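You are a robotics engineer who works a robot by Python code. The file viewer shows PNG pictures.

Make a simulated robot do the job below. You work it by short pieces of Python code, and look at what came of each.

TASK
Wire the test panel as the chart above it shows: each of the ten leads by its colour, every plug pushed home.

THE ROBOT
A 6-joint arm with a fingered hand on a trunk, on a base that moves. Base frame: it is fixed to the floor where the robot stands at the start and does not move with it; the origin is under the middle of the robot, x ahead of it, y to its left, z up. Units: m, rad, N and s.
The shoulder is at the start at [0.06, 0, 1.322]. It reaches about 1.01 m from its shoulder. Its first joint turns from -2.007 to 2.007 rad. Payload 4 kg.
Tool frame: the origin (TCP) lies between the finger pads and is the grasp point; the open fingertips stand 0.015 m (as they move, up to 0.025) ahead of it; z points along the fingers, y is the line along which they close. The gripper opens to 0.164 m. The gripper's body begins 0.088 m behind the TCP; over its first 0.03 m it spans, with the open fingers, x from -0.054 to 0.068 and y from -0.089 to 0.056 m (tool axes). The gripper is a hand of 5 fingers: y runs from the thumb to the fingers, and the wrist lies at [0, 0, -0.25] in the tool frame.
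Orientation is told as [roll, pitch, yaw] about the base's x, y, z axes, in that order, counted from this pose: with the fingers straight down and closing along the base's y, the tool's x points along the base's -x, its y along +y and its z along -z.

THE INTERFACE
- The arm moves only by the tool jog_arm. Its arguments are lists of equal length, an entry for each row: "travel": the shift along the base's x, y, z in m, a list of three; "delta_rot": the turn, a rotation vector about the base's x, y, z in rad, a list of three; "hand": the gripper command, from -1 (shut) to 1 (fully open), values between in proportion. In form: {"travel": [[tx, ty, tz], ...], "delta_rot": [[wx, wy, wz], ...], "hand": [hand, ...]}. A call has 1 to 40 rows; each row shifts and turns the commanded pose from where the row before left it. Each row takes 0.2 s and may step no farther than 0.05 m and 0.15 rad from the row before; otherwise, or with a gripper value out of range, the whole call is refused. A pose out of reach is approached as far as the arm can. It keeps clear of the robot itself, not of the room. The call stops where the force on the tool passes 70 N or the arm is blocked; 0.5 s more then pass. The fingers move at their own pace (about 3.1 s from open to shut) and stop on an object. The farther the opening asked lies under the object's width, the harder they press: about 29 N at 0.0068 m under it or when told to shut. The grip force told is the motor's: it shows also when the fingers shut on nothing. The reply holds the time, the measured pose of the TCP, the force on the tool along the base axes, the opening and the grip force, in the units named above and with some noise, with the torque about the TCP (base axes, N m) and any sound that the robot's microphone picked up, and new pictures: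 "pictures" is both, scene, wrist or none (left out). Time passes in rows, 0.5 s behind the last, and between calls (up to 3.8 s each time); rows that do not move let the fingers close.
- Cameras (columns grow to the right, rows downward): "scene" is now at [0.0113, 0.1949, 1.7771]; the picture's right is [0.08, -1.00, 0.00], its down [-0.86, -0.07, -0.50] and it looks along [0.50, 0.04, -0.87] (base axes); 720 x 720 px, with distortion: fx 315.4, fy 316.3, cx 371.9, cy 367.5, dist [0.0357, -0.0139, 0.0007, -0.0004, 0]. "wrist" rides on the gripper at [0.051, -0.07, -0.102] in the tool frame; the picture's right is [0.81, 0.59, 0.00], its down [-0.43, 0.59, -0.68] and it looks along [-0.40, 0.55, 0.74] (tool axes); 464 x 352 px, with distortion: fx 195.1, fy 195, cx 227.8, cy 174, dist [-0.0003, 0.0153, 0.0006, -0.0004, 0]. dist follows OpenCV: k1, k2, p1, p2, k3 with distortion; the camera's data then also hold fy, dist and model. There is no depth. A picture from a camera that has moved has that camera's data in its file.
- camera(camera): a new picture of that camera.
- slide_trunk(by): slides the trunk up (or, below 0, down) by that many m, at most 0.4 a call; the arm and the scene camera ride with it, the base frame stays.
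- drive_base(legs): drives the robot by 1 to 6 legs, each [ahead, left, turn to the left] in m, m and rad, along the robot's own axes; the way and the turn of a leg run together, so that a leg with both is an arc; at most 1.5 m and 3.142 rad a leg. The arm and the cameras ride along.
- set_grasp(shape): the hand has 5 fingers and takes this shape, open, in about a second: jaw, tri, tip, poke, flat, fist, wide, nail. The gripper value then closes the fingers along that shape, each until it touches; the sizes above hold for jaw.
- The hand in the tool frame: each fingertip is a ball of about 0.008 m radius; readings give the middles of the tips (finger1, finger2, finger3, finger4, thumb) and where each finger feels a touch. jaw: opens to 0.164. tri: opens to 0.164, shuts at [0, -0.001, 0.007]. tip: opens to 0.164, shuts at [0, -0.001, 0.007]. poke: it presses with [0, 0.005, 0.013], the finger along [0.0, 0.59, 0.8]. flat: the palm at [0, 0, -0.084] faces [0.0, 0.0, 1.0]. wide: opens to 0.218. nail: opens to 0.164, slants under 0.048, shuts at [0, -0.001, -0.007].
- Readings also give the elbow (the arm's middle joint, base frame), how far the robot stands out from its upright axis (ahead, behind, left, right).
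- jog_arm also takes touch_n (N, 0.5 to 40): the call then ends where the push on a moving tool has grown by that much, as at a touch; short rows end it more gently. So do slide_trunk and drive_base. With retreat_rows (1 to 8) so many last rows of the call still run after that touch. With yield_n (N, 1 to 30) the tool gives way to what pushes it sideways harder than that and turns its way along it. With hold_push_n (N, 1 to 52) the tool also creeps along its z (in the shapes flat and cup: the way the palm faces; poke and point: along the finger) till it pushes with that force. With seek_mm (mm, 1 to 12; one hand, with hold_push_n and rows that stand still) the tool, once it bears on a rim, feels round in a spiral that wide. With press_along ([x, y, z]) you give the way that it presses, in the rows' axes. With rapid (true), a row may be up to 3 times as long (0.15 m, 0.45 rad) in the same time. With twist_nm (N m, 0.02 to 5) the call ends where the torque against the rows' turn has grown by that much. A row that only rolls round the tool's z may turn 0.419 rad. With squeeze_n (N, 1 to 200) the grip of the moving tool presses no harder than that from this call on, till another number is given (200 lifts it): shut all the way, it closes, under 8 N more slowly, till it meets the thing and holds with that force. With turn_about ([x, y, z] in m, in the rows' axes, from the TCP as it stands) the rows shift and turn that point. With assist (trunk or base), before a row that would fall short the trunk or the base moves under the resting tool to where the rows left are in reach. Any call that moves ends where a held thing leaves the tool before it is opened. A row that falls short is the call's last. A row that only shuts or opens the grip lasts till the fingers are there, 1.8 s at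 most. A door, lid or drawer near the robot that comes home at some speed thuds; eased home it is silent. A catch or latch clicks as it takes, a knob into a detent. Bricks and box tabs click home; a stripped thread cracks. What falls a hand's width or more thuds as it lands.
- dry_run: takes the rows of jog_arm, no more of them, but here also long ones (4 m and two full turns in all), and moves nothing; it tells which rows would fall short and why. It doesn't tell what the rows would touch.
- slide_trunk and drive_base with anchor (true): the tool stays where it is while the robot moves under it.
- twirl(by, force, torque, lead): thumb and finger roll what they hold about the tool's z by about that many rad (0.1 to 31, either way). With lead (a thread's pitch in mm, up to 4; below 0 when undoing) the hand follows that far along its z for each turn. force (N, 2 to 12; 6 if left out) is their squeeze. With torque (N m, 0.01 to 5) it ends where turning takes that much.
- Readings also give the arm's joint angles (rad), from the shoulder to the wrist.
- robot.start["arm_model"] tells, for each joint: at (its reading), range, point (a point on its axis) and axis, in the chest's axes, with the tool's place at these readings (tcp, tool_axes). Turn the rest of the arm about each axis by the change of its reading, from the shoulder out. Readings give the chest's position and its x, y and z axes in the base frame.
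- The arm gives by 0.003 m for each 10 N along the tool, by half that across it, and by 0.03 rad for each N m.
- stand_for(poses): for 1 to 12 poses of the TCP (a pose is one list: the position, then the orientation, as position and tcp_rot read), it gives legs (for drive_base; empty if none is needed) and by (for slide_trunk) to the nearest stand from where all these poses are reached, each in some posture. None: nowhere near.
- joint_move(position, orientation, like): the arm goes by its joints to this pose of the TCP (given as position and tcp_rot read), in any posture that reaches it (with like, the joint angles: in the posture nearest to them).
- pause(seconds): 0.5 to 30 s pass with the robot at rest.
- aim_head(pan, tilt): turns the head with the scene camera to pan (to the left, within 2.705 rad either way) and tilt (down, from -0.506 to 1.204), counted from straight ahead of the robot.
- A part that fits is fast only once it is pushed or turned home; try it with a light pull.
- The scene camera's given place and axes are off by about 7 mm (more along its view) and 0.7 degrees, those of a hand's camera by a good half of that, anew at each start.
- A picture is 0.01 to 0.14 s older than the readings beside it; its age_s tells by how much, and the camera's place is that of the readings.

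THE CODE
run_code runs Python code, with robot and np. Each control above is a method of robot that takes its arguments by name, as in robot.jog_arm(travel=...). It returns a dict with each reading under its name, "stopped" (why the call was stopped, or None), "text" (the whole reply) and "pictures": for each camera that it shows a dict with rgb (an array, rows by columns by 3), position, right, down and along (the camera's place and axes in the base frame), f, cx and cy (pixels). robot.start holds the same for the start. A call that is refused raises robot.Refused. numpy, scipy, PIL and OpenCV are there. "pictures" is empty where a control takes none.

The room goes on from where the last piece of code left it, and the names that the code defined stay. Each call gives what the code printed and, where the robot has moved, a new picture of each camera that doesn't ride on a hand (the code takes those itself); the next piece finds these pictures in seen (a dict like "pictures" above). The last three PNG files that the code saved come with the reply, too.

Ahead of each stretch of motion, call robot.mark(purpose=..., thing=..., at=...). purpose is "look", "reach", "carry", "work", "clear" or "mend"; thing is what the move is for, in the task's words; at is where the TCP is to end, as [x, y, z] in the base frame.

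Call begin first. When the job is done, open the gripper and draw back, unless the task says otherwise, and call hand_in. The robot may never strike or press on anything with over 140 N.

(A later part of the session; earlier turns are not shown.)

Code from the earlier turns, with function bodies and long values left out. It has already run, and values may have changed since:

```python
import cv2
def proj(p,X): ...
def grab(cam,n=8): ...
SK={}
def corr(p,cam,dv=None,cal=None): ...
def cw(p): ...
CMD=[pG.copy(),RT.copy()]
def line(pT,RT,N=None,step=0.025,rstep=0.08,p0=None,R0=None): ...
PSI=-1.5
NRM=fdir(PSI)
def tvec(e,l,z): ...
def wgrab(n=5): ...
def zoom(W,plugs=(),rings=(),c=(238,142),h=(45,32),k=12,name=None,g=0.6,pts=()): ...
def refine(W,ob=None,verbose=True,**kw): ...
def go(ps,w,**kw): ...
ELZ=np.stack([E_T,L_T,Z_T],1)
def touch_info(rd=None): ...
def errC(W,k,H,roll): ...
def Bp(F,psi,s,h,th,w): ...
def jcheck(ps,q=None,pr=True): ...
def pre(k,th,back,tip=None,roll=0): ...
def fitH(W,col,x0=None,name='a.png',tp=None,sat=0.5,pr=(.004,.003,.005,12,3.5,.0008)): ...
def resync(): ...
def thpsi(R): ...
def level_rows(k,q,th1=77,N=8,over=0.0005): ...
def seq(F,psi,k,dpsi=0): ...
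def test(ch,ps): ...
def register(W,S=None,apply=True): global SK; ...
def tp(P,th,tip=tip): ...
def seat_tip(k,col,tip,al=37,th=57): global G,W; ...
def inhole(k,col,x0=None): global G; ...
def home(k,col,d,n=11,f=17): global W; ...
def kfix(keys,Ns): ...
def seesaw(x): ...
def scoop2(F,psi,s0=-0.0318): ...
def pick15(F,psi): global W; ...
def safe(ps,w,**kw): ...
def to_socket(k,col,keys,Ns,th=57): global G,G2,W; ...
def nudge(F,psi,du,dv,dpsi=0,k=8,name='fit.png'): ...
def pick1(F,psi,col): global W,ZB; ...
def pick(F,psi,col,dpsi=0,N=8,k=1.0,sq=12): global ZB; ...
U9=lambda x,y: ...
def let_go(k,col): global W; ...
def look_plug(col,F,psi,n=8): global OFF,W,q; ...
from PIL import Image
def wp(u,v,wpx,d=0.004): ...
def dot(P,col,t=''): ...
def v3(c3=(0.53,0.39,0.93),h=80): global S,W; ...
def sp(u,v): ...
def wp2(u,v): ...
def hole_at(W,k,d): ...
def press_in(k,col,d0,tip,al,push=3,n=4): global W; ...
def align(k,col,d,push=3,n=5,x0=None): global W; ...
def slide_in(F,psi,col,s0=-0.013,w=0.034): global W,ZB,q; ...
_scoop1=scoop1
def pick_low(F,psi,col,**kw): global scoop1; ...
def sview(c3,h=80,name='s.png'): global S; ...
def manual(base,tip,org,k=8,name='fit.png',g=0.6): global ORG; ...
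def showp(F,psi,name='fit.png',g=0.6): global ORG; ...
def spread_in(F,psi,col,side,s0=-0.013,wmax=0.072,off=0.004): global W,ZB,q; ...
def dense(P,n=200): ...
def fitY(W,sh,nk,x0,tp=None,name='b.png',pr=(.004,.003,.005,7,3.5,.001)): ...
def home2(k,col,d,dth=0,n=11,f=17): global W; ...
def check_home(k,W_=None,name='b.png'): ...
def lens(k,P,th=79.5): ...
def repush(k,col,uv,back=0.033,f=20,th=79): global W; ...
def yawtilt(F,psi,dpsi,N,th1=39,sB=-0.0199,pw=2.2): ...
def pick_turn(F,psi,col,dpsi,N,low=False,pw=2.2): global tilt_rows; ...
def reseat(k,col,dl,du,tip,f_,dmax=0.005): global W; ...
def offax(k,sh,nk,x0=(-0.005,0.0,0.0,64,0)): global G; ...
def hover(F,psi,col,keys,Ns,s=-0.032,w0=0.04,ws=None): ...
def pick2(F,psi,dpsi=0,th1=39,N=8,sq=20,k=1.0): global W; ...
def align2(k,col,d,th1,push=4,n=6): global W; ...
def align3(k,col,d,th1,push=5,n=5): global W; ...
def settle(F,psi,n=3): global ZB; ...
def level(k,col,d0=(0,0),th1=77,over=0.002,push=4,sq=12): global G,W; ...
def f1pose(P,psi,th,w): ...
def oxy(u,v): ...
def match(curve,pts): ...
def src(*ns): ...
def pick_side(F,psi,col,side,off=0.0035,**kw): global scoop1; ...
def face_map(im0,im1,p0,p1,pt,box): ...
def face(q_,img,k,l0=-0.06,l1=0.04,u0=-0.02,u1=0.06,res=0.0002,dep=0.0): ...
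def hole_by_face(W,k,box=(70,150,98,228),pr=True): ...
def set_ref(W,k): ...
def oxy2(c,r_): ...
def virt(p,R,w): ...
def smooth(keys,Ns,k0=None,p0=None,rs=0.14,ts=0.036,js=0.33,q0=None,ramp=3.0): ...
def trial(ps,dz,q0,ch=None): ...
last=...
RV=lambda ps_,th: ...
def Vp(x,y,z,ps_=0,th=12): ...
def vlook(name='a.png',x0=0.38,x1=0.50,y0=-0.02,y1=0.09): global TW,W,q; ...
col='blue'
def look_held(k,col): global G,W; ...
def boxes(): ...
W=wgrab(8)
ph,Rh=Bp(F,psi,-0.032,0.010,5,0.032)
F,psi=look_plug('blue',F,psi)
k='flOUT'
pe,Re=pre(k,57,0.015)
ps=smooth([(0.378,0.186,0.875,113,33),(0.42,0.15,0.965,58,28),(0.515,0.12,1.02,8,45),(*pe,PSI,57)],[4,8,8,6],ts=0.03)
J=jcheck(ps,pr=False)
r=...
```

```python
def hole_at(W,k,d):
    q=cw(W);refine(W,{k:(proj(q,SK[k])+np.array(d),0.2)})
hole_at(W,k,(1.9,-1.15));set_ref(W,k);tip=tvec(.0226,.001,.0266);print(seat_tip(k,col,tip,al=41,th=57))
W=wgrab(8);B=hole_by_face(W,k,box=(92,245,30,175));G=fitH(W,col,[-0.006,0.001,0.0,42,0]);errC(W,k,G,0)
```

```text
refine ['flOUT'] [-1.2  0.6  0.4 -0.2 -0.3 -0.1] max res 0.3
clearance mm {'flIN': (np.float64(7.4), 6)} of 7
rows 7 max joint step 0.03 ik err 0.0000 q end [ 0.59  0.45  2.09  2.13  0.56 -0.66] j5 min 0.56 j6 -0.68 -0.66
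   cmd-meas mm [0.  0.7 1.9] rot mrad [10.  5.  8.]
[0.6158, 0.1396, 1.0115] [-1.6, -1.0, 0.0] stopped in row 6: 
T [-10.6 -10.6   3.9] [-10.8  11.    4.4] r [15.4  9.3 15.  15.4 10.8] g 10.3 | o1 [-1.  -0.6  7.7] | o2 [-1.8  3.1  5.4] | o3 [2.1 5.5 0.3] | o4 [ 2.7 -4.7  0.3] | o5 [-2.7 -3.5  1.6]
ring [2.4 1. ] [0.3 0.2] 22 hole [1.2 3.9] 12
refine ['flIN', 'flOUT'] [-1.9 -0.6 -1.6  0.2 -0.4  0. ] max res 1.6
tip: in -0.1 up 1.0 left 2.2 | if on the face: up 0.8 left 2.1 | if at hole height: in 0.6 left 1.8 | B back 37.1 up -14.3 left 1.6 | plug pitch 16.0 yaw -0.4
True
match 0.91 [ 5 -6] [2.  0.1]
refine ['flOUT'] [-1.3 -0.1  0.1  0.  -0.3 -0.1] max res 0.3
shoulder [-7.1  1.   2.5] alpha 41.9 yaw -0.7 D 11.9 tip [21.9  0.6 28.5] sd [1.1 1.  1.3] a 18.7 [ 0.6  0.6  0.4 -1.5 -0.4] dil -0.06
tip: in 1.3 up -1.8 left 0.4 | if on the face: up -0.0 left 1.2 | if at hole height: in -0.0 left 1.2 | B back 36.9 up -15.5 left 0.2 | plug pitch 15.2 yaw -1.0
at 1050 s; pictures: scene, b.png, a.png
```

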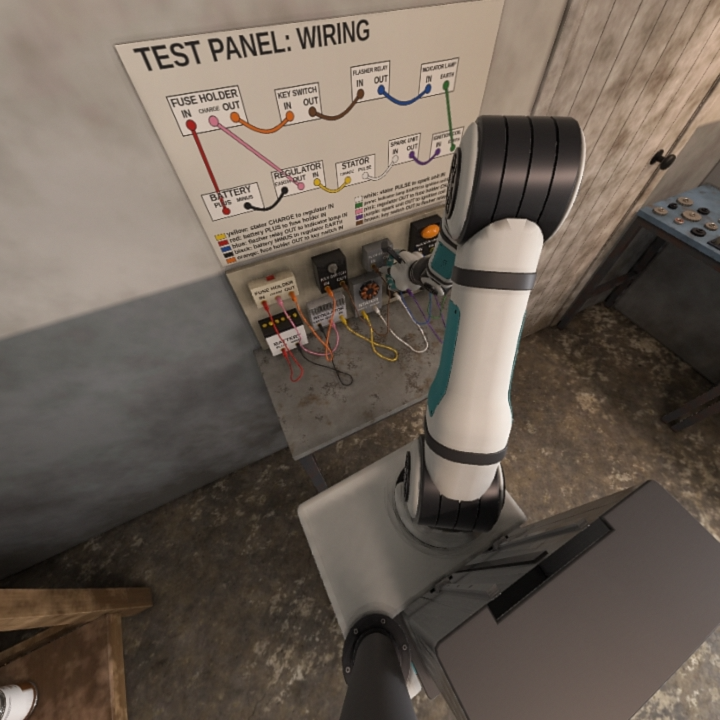

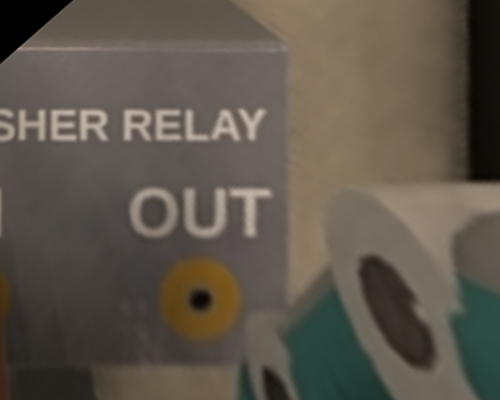

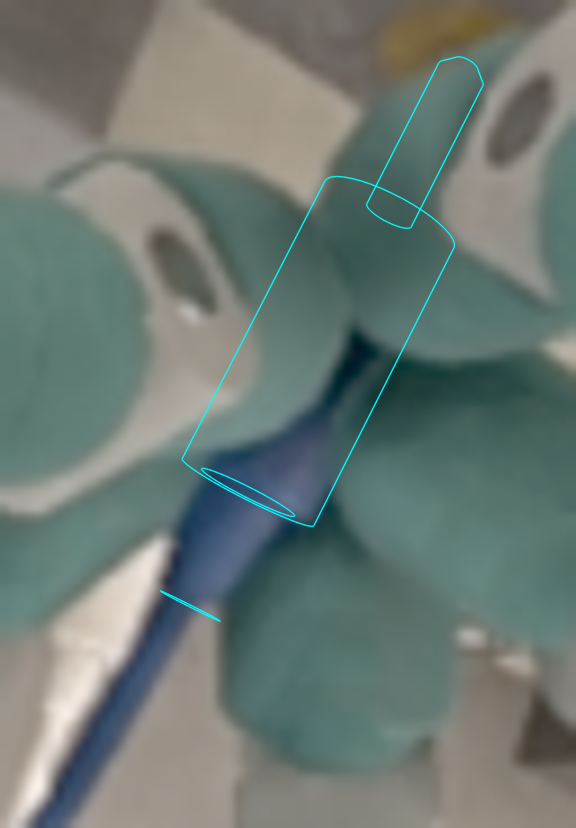

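```python
p0,R0=CMD[0].copy(),CMD[1].copy();robot.mark(purpose='work',thing='blue plug',at=(p0+0.003*NRM).tolist())
r=go([(p0+[0,-0.0009,0.0011],R0)]*3,0.0,hold_push_n=3.5,press_along=NRM.tolist());print(r['position'],r['contact_force'],r['stopped']);touch_info();resync()
W=wgrab(8);B=hole_by_face(W,k,box=(92,245,30,175));G=fitH(W,col,[-0.006,0.001,0.001,42,0]);errC(W,k,G,0)
```

```text
cmd-meas mm [0. 0. 0.] rot mrad [10.  0.  8.]
[0.6154, 0.1385, 1.0128] [-2.8, 1.1, -2.2] None
T [ -9.5 -11.    4.7] [-10.8  11.    4.4] r [15.4  9.3 14.5 15.4 10.5] g 11.5 | o1 [-1.2 -0.4  8.8] | o2 [-0.6  3.   5.1] | o3 [ 1.7  5.1 -0.8] | o4 [ 1.2 -4.2  0.3] | o5 [-2.2 -4.4  2.5]
match 0.91 [ 0 -4] [ 0.6 -0.4]
refine ['flOUT'] [-0.4  0.2  0.1 -0.1 -0.1 -0. ] max res 0.1
shoulder [-7.6  1.   2.2] alpha 42.9 yaw 0.2 D 12.0 tip [20.9  1.1 28.7] sd [1.2 1.  1.4] a 18.0 [ 0.9  0.6  0.4 -1.6 -0.5] dil -0.12
tip: in 1.4 up -2.1 left -0.3 | if on the face: up -0.2 left 0.6 | if at hole height: in -0.2 left 0.7 | B back 35.8 up -14.6 left -1.3 | plug pitch 14.0 yaw 0.0
at 1051 s; pictures: scene, a.png
```

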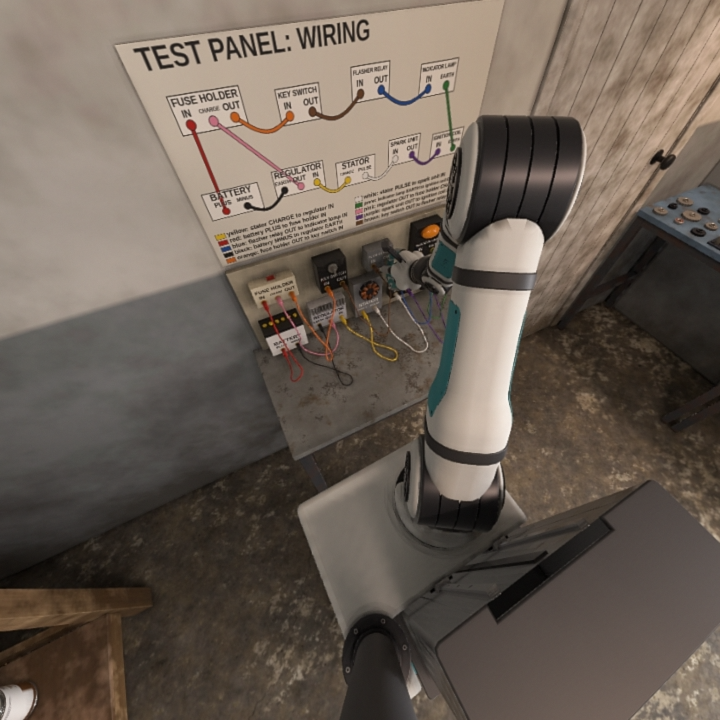

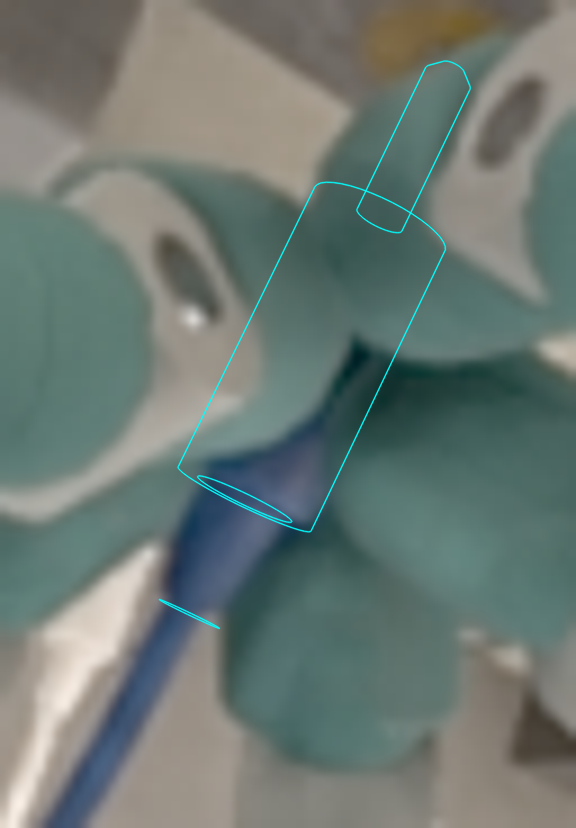

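```python
print(level(k,col,(0,0),over=0.006,th1=77,sq=10));B=hole_by_face(W,k,box=(92,245,30,175))
```

```text
shift [0.  0.5 8.3]
   cmd-meas mm [0. 0. 0.] rot mrad [-4.  4. -7.]
[0.6151, 0.14, 1.0222] [-3.4, 0.2, -1.1] None 0.0165
T [ -8.5 -10.1   4. ] [-9.1 11.1  4.6] r [11.4  7.4 13.2 14.3  8.9] g 9.9 | o3 [ 1.2  4.9 -0.5] | o4 [ 2.8 -3.9 -0.5]
ring [0.4 1.7] [0.34 0.17] 17 hole [3.  0.1] 2
refine ['flOUT'] [-0.3 -1.1 -0.2  0.3 -0.1 -0. ] max res 0.5
tip: in -1.8 up 18.1 left 1.9 | if on the face: up 17.0 left 1.2 | if at hole height: in 25.7 left -9.6 | B back 32.5 up -4.4 left 1.3 | plug pitch 32.4 yaw 0.2
True
match 0.96 [2 4] [-0.2  0.8]
refine ['flOUT'] [ 0.1 -0.6 -0.1  0.2  0.   0. ] max res 0.2
at 1053 s; pictures: scene, a.png
```

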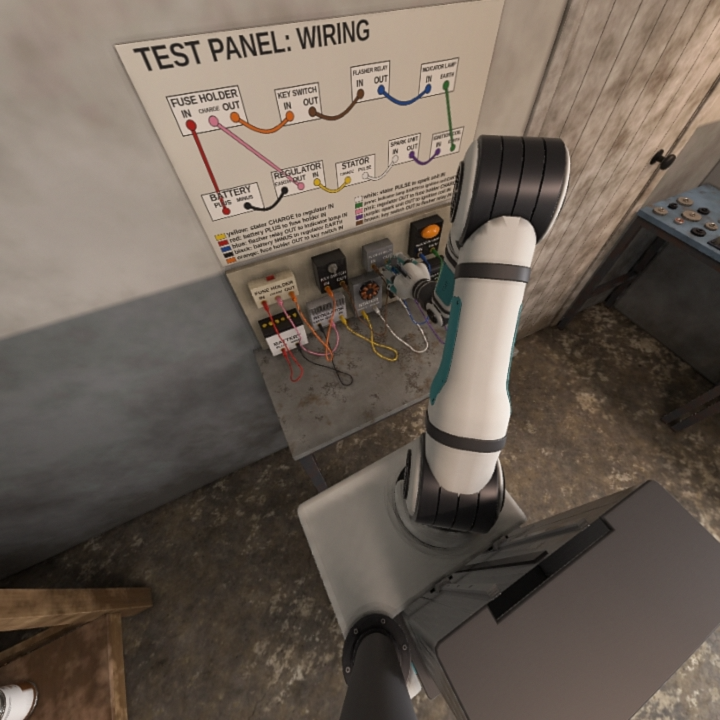

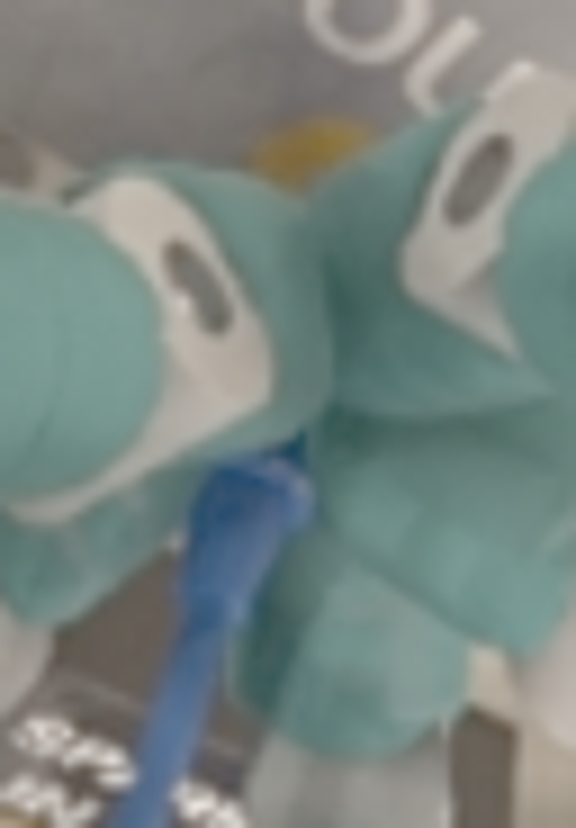

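```python
print((np.array(last['fingertips'])@ELZ*1e3).round(1))
d=offax(k,U9(246,500),U9(207,615),x0=(-0.008,0.001,0.002,72,0));print(d*1e3);sview((0.62,0.14,1.0),h=30)
```

```text
[[ 11.4   0.4   3.8]
 [  2.   -7.2   2. ]
 [ -8.5 -10.1   4. ]
 [ -9.1  11.1   4.6]
 [  2.6   8.5   3.3]]
shoulder [-8.3  0.8  2.4] alpha 74.0 yaw -2.9 D 10.9 tip [ 2.4 -1.2 39.9] a 21.7 [ 0.   0.  -0.1 -0.5  0.  -1.4  0.6  1.1 -0.5  0.3 -0.1]
shoulder back 34.5 up -3.5 left 1.0
tip: in 4.4 up -1.4 left -0.8 | if on the face: up 2.0 left 1.0 | if at hole height: in 2.6 left -0.1 | B back 32.8 up -4.5 left 0.7 | plug pitch 3.3 yaw -2.8
[-0.0253 -0.9679  3.5377]
at 1053 s; pictures: b.png, s.png
```

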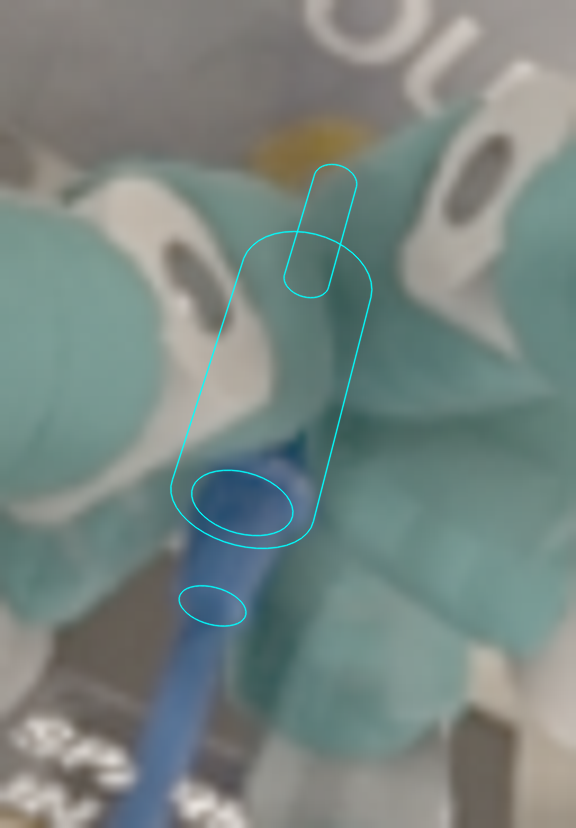

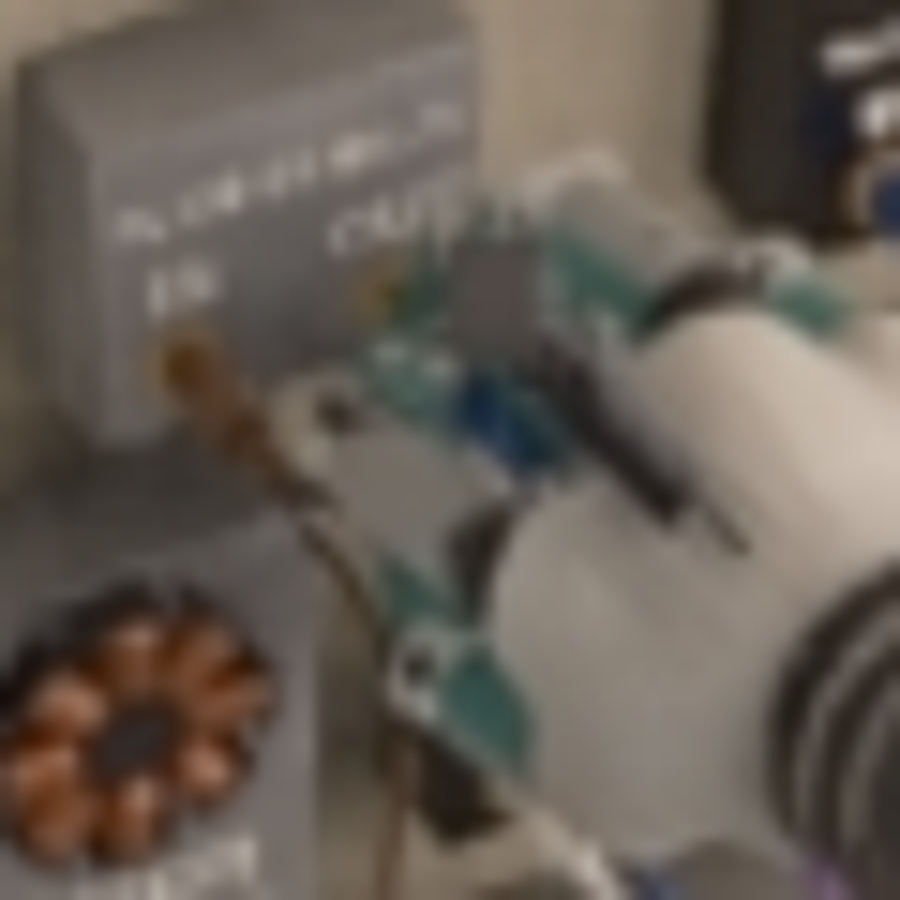

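```python
print(home2(k,col,np.array([0,-0.0012,0.0021]),dth=2,n=13,f=20))
```

```text
theta 76.9 78.9
   cmd-meas mm [0. 0. 0.] rot mrad [-2.  1.  1.]
[0.6265, 0.1386, 1.0245] [-19.0, 0.2, -0.6] None HEARD snap
T [-6.2 -9.9  3.1] [-8.   9.7  5.1] r [10.5  6.4 11.6 12.6  8. ] g 15.3 | o3 [1.3 4.2 1.4] | o4 [ 2.3 -2.9 -2.2]
True
at 1056 s; pictures: scene
```

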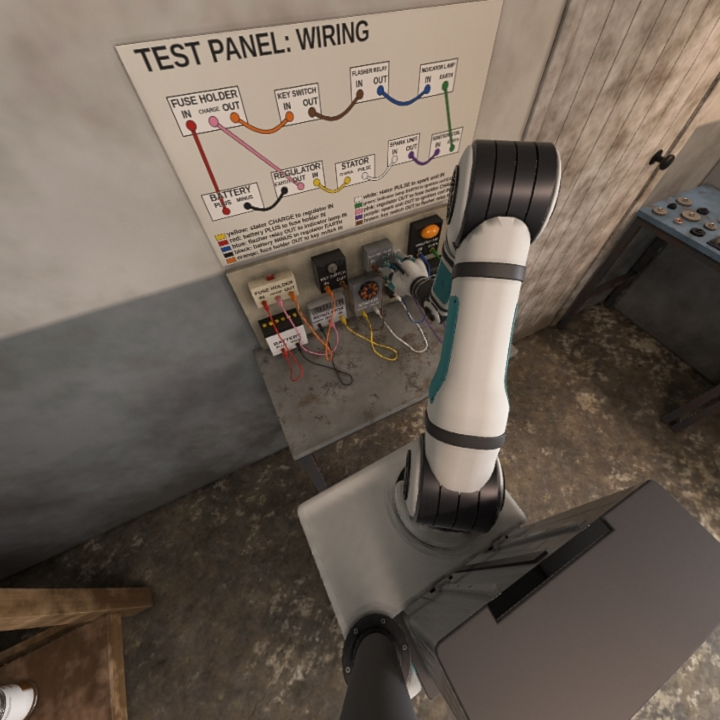

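```python
let_go(k,col);touch_info();v3((0.56,0.12,0.95),h=65);print(CMD[0],thpsi(CMD[1]),last['joint angles']);check_home(k,name='b.png')
```

```text
cmd-meas mm [-2.6  0.4  0.4] rot mrad [-2. 15.  5.]
[0.6038, 0.139, 1.0283] [-0.2, -0.2, 0.3]
T [-22.9 -15.2   5.9] [-22.   15.5   6. ] r [27.5 27.2 27.5 26.9 27.7] g 0.1
[0.6048 0.1404 1.0274] (np.float64(-0.94810469795685), np.float64(76.11822707889215)) [0.672, 0.555, 0.0, 2.187, 2.388, 1.038, -0.976]
at 1057 s; pictures: scene, s.png, w.png, b.png
```

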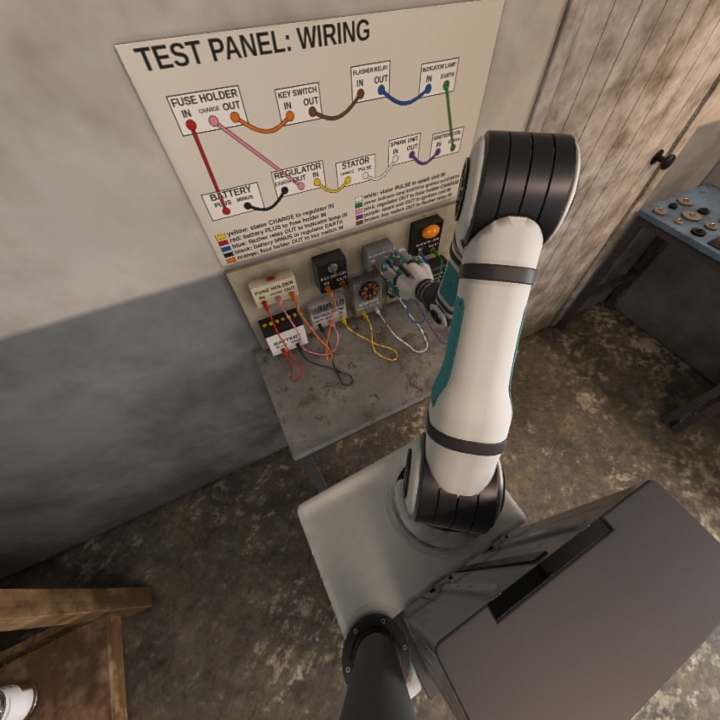

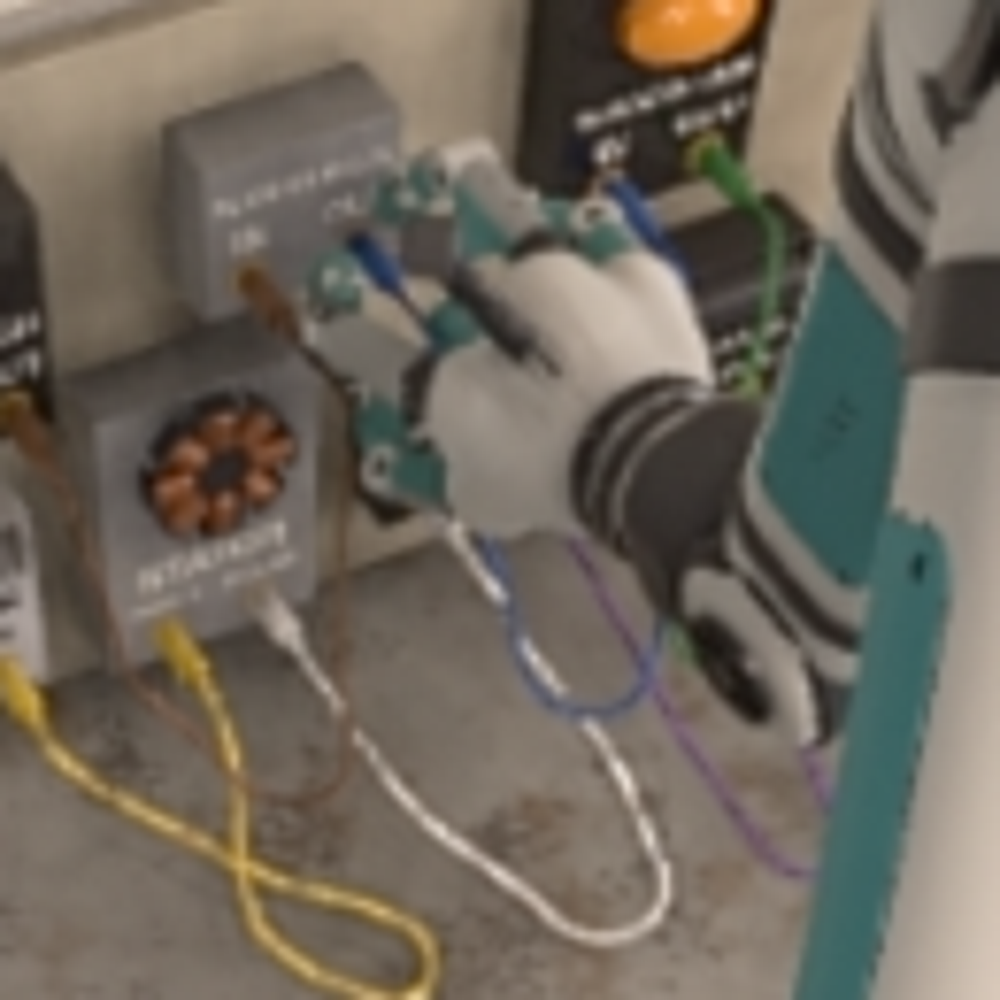

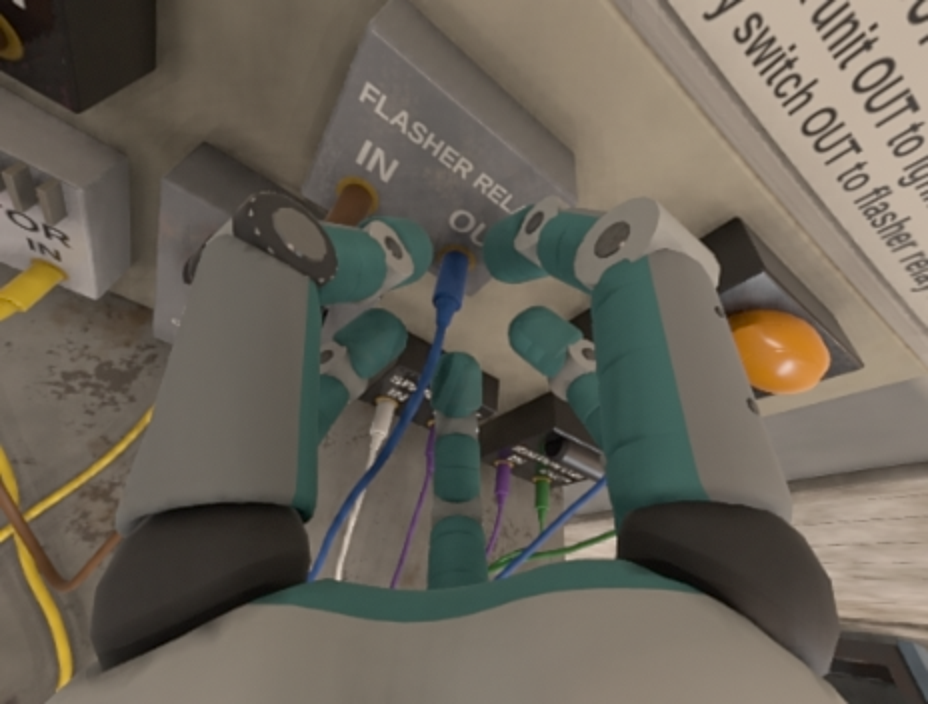

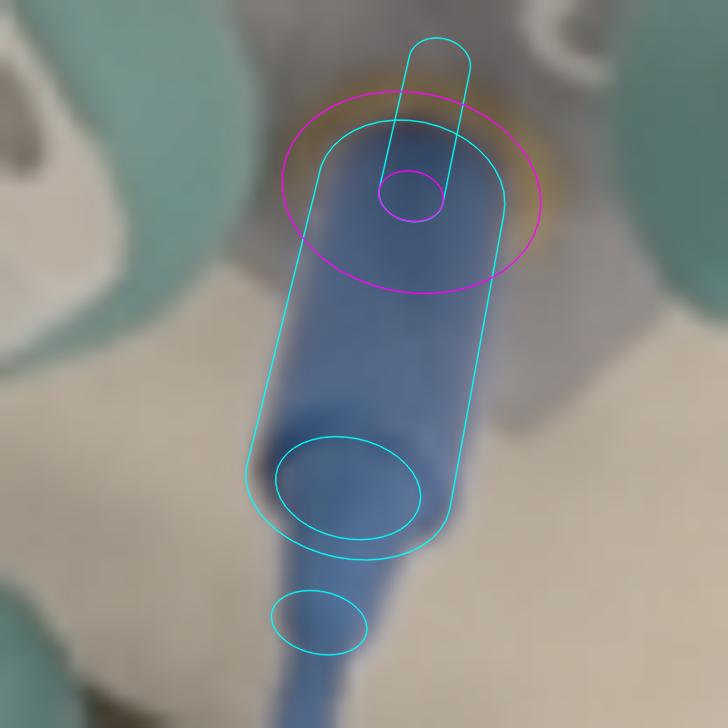

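```python
ps=smooth([(0.57,0.139,1.044,0,72),(0.485,0.115,1.075,2,55),(0.40,0.06,1.08,0,42)],[3,6,6],ts=0.03);n=len(ps);ws=[0.04]*4+list(np.linspace(0.045,0.11,n-4))
if safe(ps,ws):
    robot.mark(purpose='clear',thing='blue plug',at=ps[-1][0].tolist())
    r=go(ps,ws);print(r['position'],r['contact_force'],r['stopped'],r['width']);touch_info()
    S=grab('scene',16);W=wgrab(12);c=proj(S,np.array((0.62,0.23,0.92)));x0,y0=int(c[0]-115),int(c[1]-95)
    im_=S['rgbf'].astype(np.float32);im_=np.clip(im_+0.8*(im_-cv2.GaussianBlur(im_,(0,0),1.0)),0,255)
    Image.fromarray(np.clip(255*(im_/255)**0.8*1.1,0,255).astype(np.uint8)).crop((x0,y0,x0+230,y0+190)).resize((1380,1140),Image.LANCZOS).save('s.png')
    Image.fromarray(np.clip(255*(W['rgbf']/255)**0.75,0,255).astype(np.uint8)).resize((1392,1056),Image.LANCZOS).save('w.png')
    Image.fromarray(np.clip(im_,0,255).astype(np.uint8)).crop((130,20,490,270)).resize((1440,1000),Image.LANCZOS).save('a.png')
```

```text
clearance mm {} of 10
rows 10 max joint step 0.23 ik err 0.0000 q end [1.04 0.07 2.24 1.07 0.72 0.04] j5 min 0.69 j6 -0.96 0.04
   cmd-meas mm [0.7 2.2 0.2] rot mrad [ 7. 13.  7.]
[0.3993, 0.0578, 1.0798] [0.0, 0.3, 1.1] None 0.0814
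T [-38.2 -29.2   6.9] [-38.5  28.4   6.9] r [48.1 49.  48.1 47.8 49.2] g 0.0
at 1060 s; pictures: scene, s.png, w.png, a.png
```

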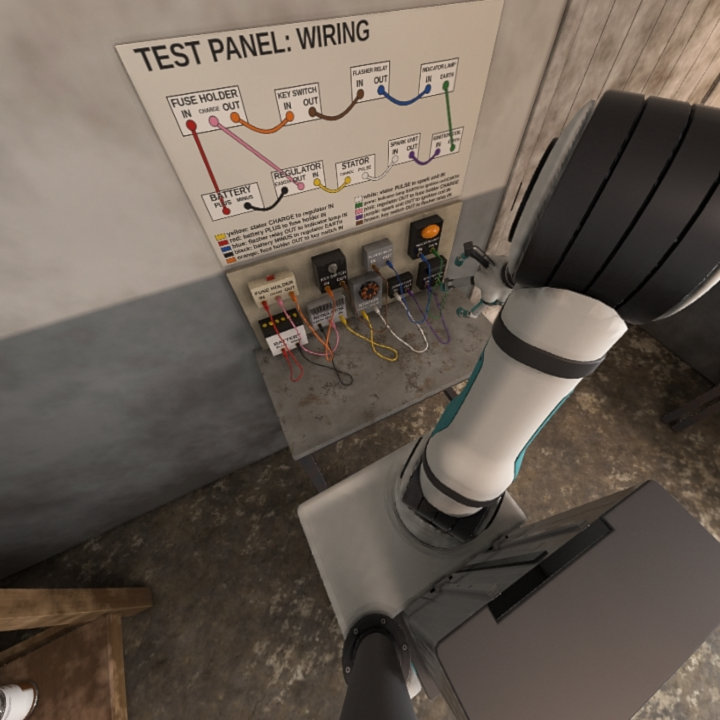

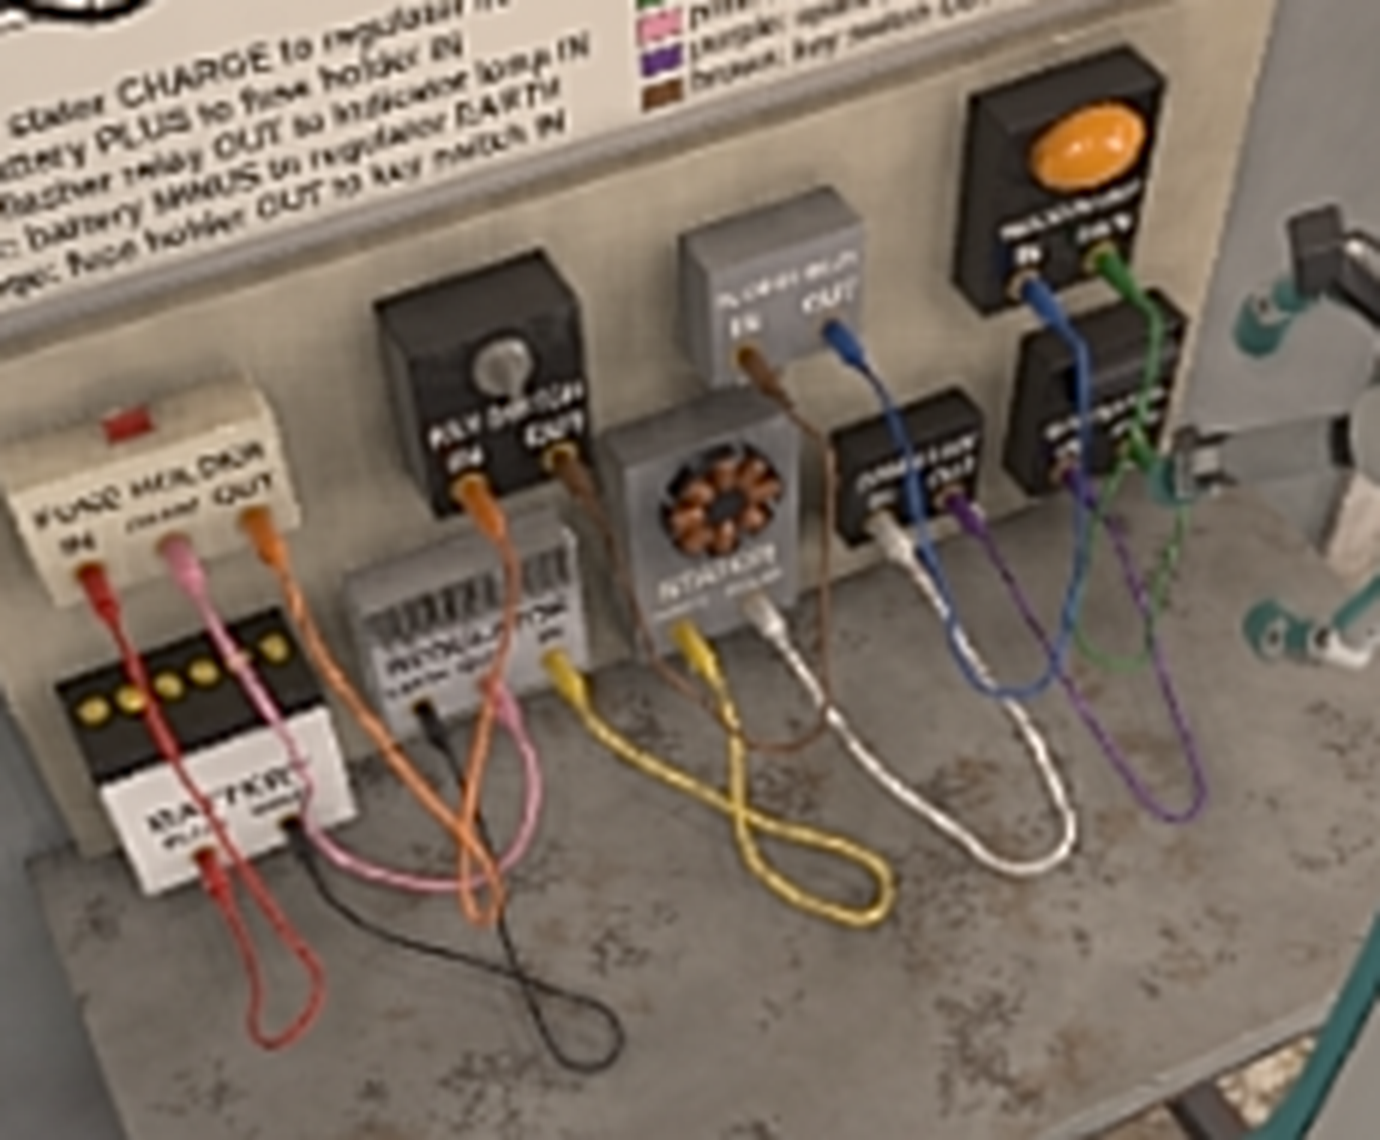

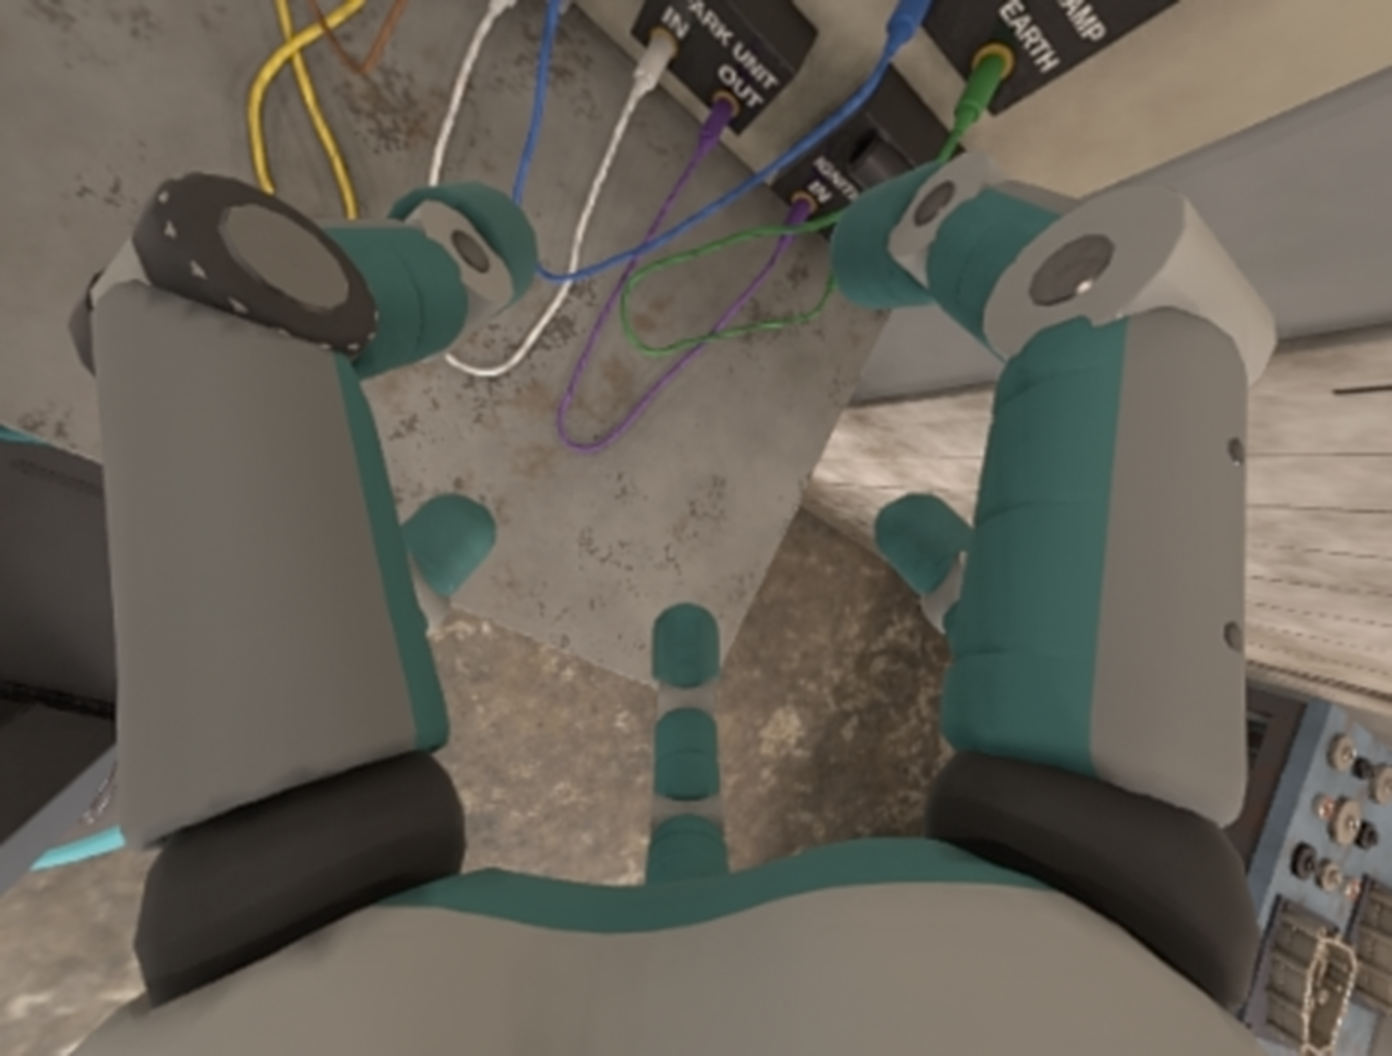

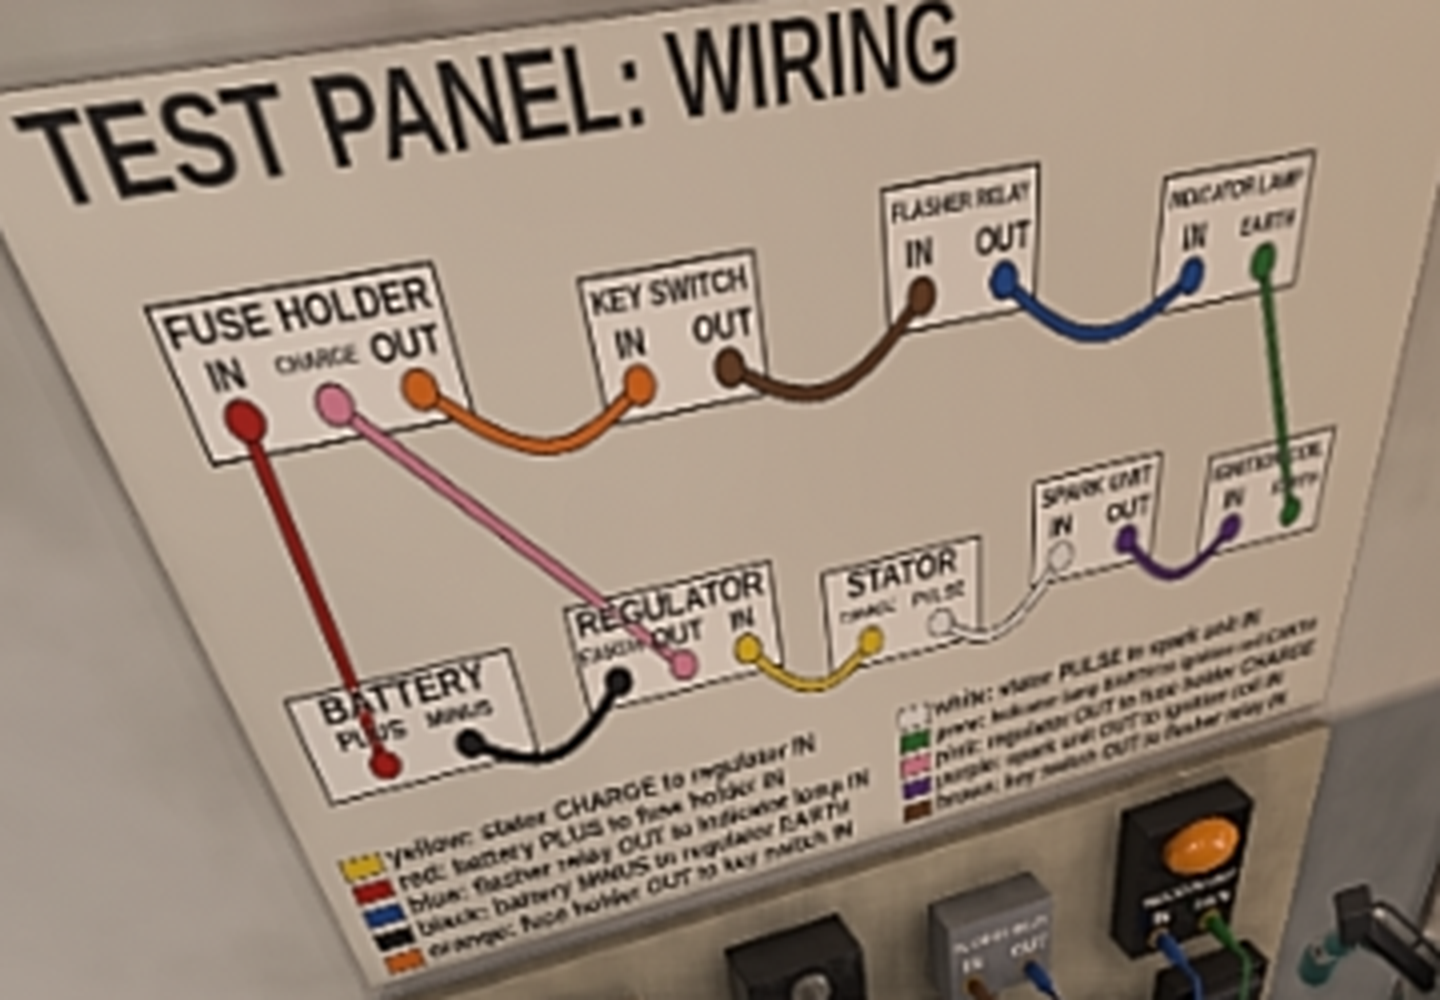

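```python
W=wgrab(16);q=cw(W);ks=('spIN','spOUT','coilIN','lampE','lampIN')
zoom(q,[(SK[k_],NRM) for k_ in ks],rings=[SK[k_] for k_ in ks],c=(272,42),h=(70,42),k=10,g=0.6,name='a.png')
S=grab('scene',16);Sc=corr(S,'scene');c=proj(Sc,np.array((0.63,0.225,0.93)))
zoom(Sc,[(SK[k_],NRM) for k_ in SK],c=c,h=(100,62),k=8,g=0.8,name='s.png')
```

```text
at 1060 s; pictures: a.png, s.png
```

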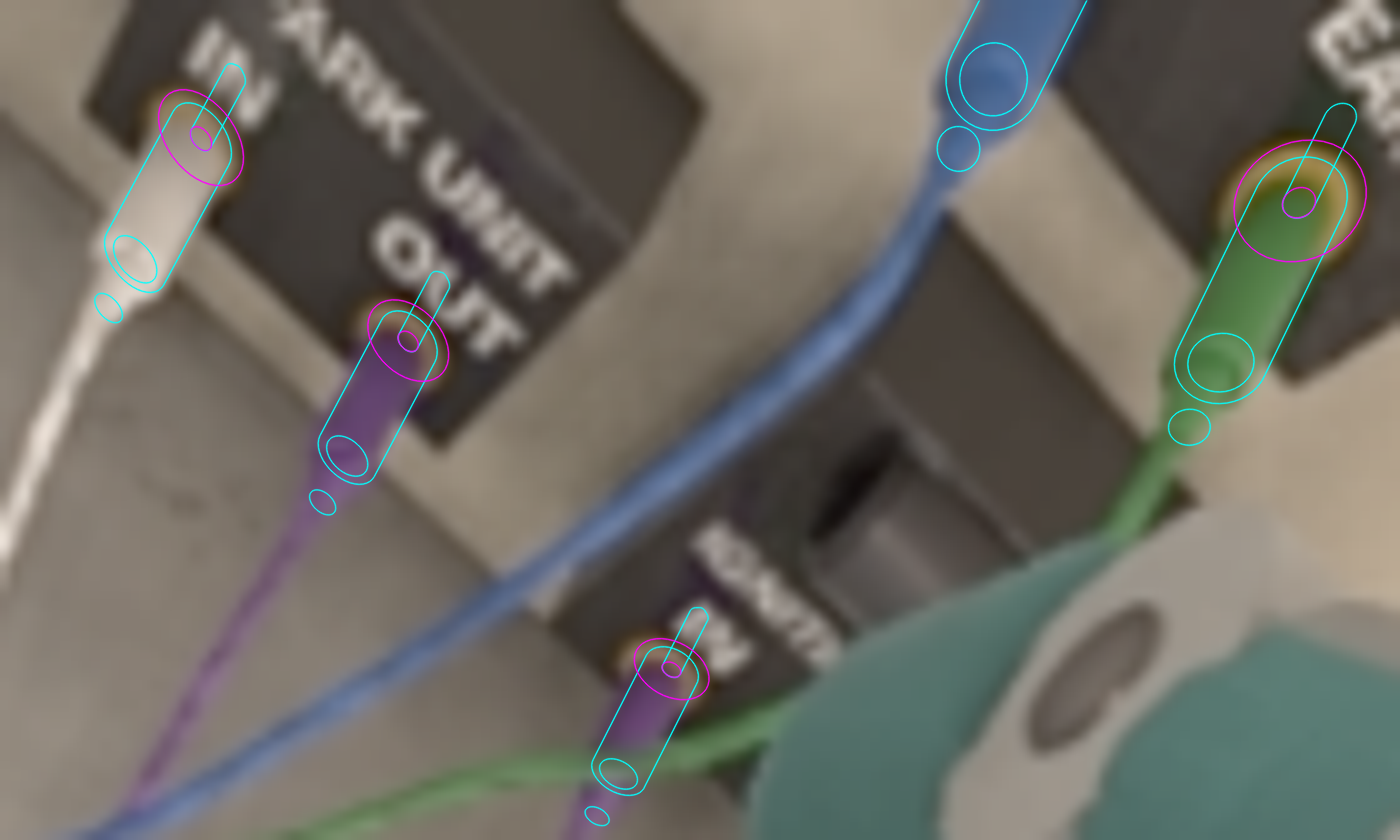

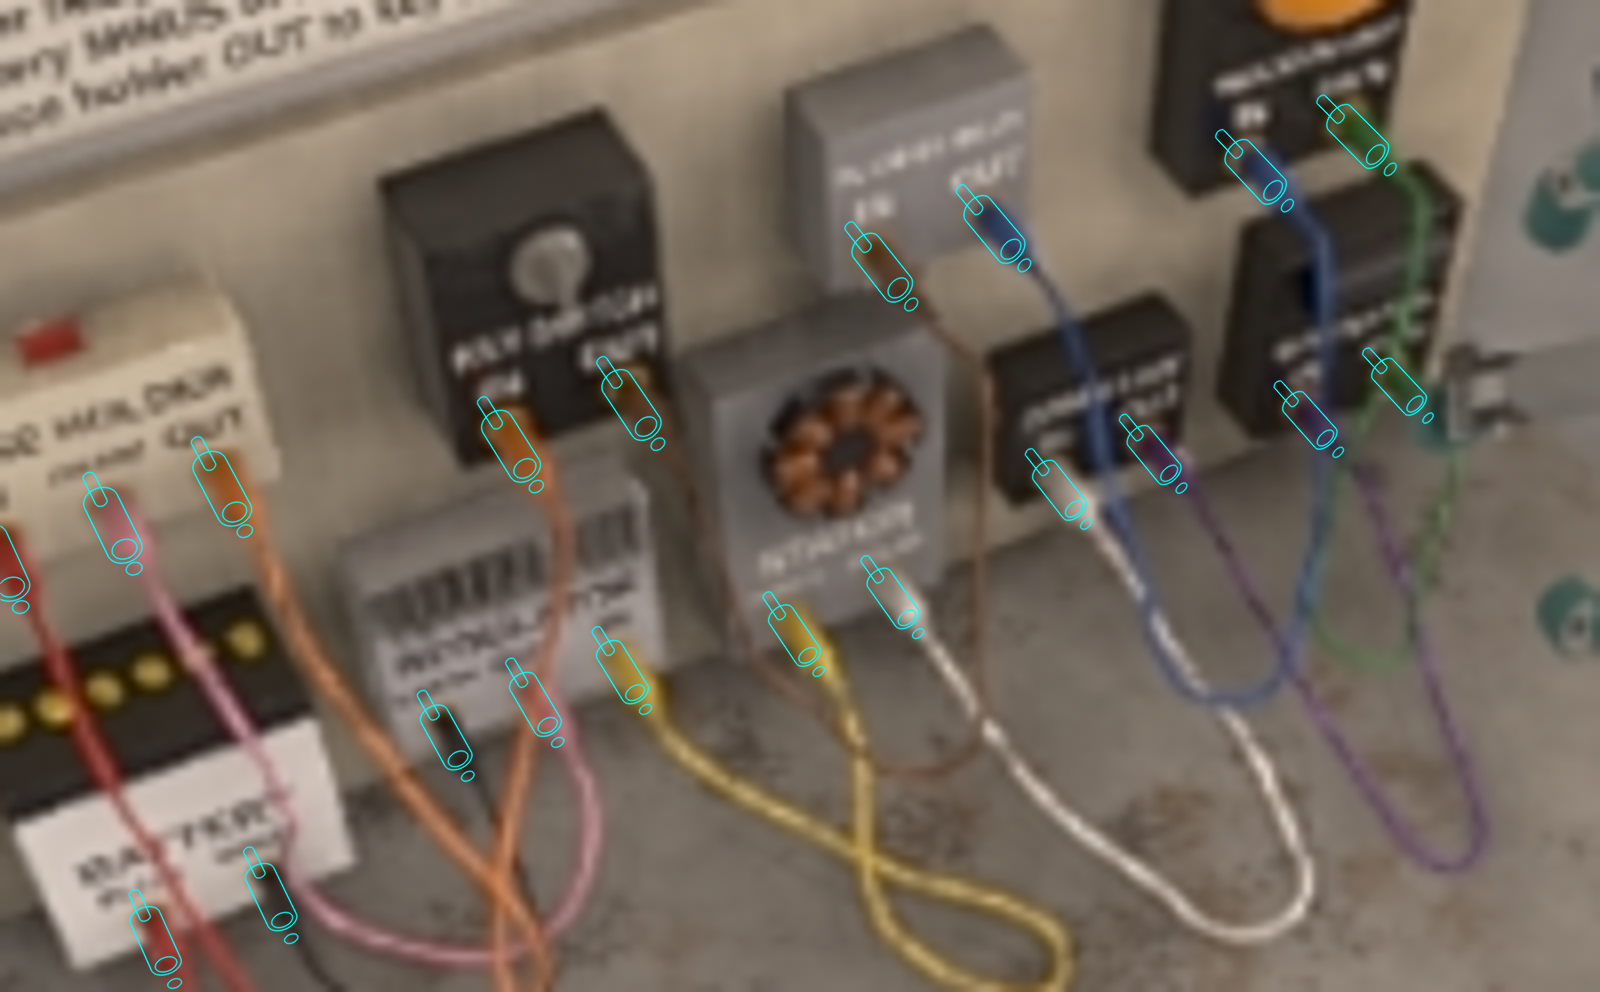

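```python
from PIL import Image
r1=robot.camera(camera="scene")
r2=robot.camera(camera="wrist")
print(r1["text"][:1200])
a=r1["pictures"]["scene"]["rgb"]; b=r2["pictures"]["wrist"]["rgb"]
Image.fromarray(np.asarray(a).astype(np.uint8)).resize((1440,1440),Image.LANCZOS).save("final_scene.png")
Image.fromarray(np.asarray(b).astype(np.uint8)).resize((1392,1056),Image.LANCZOS).save("final_wrist.png")
```

```text
taken
at 1060 s; pictures: final_scene.png, final_wrist.png
```

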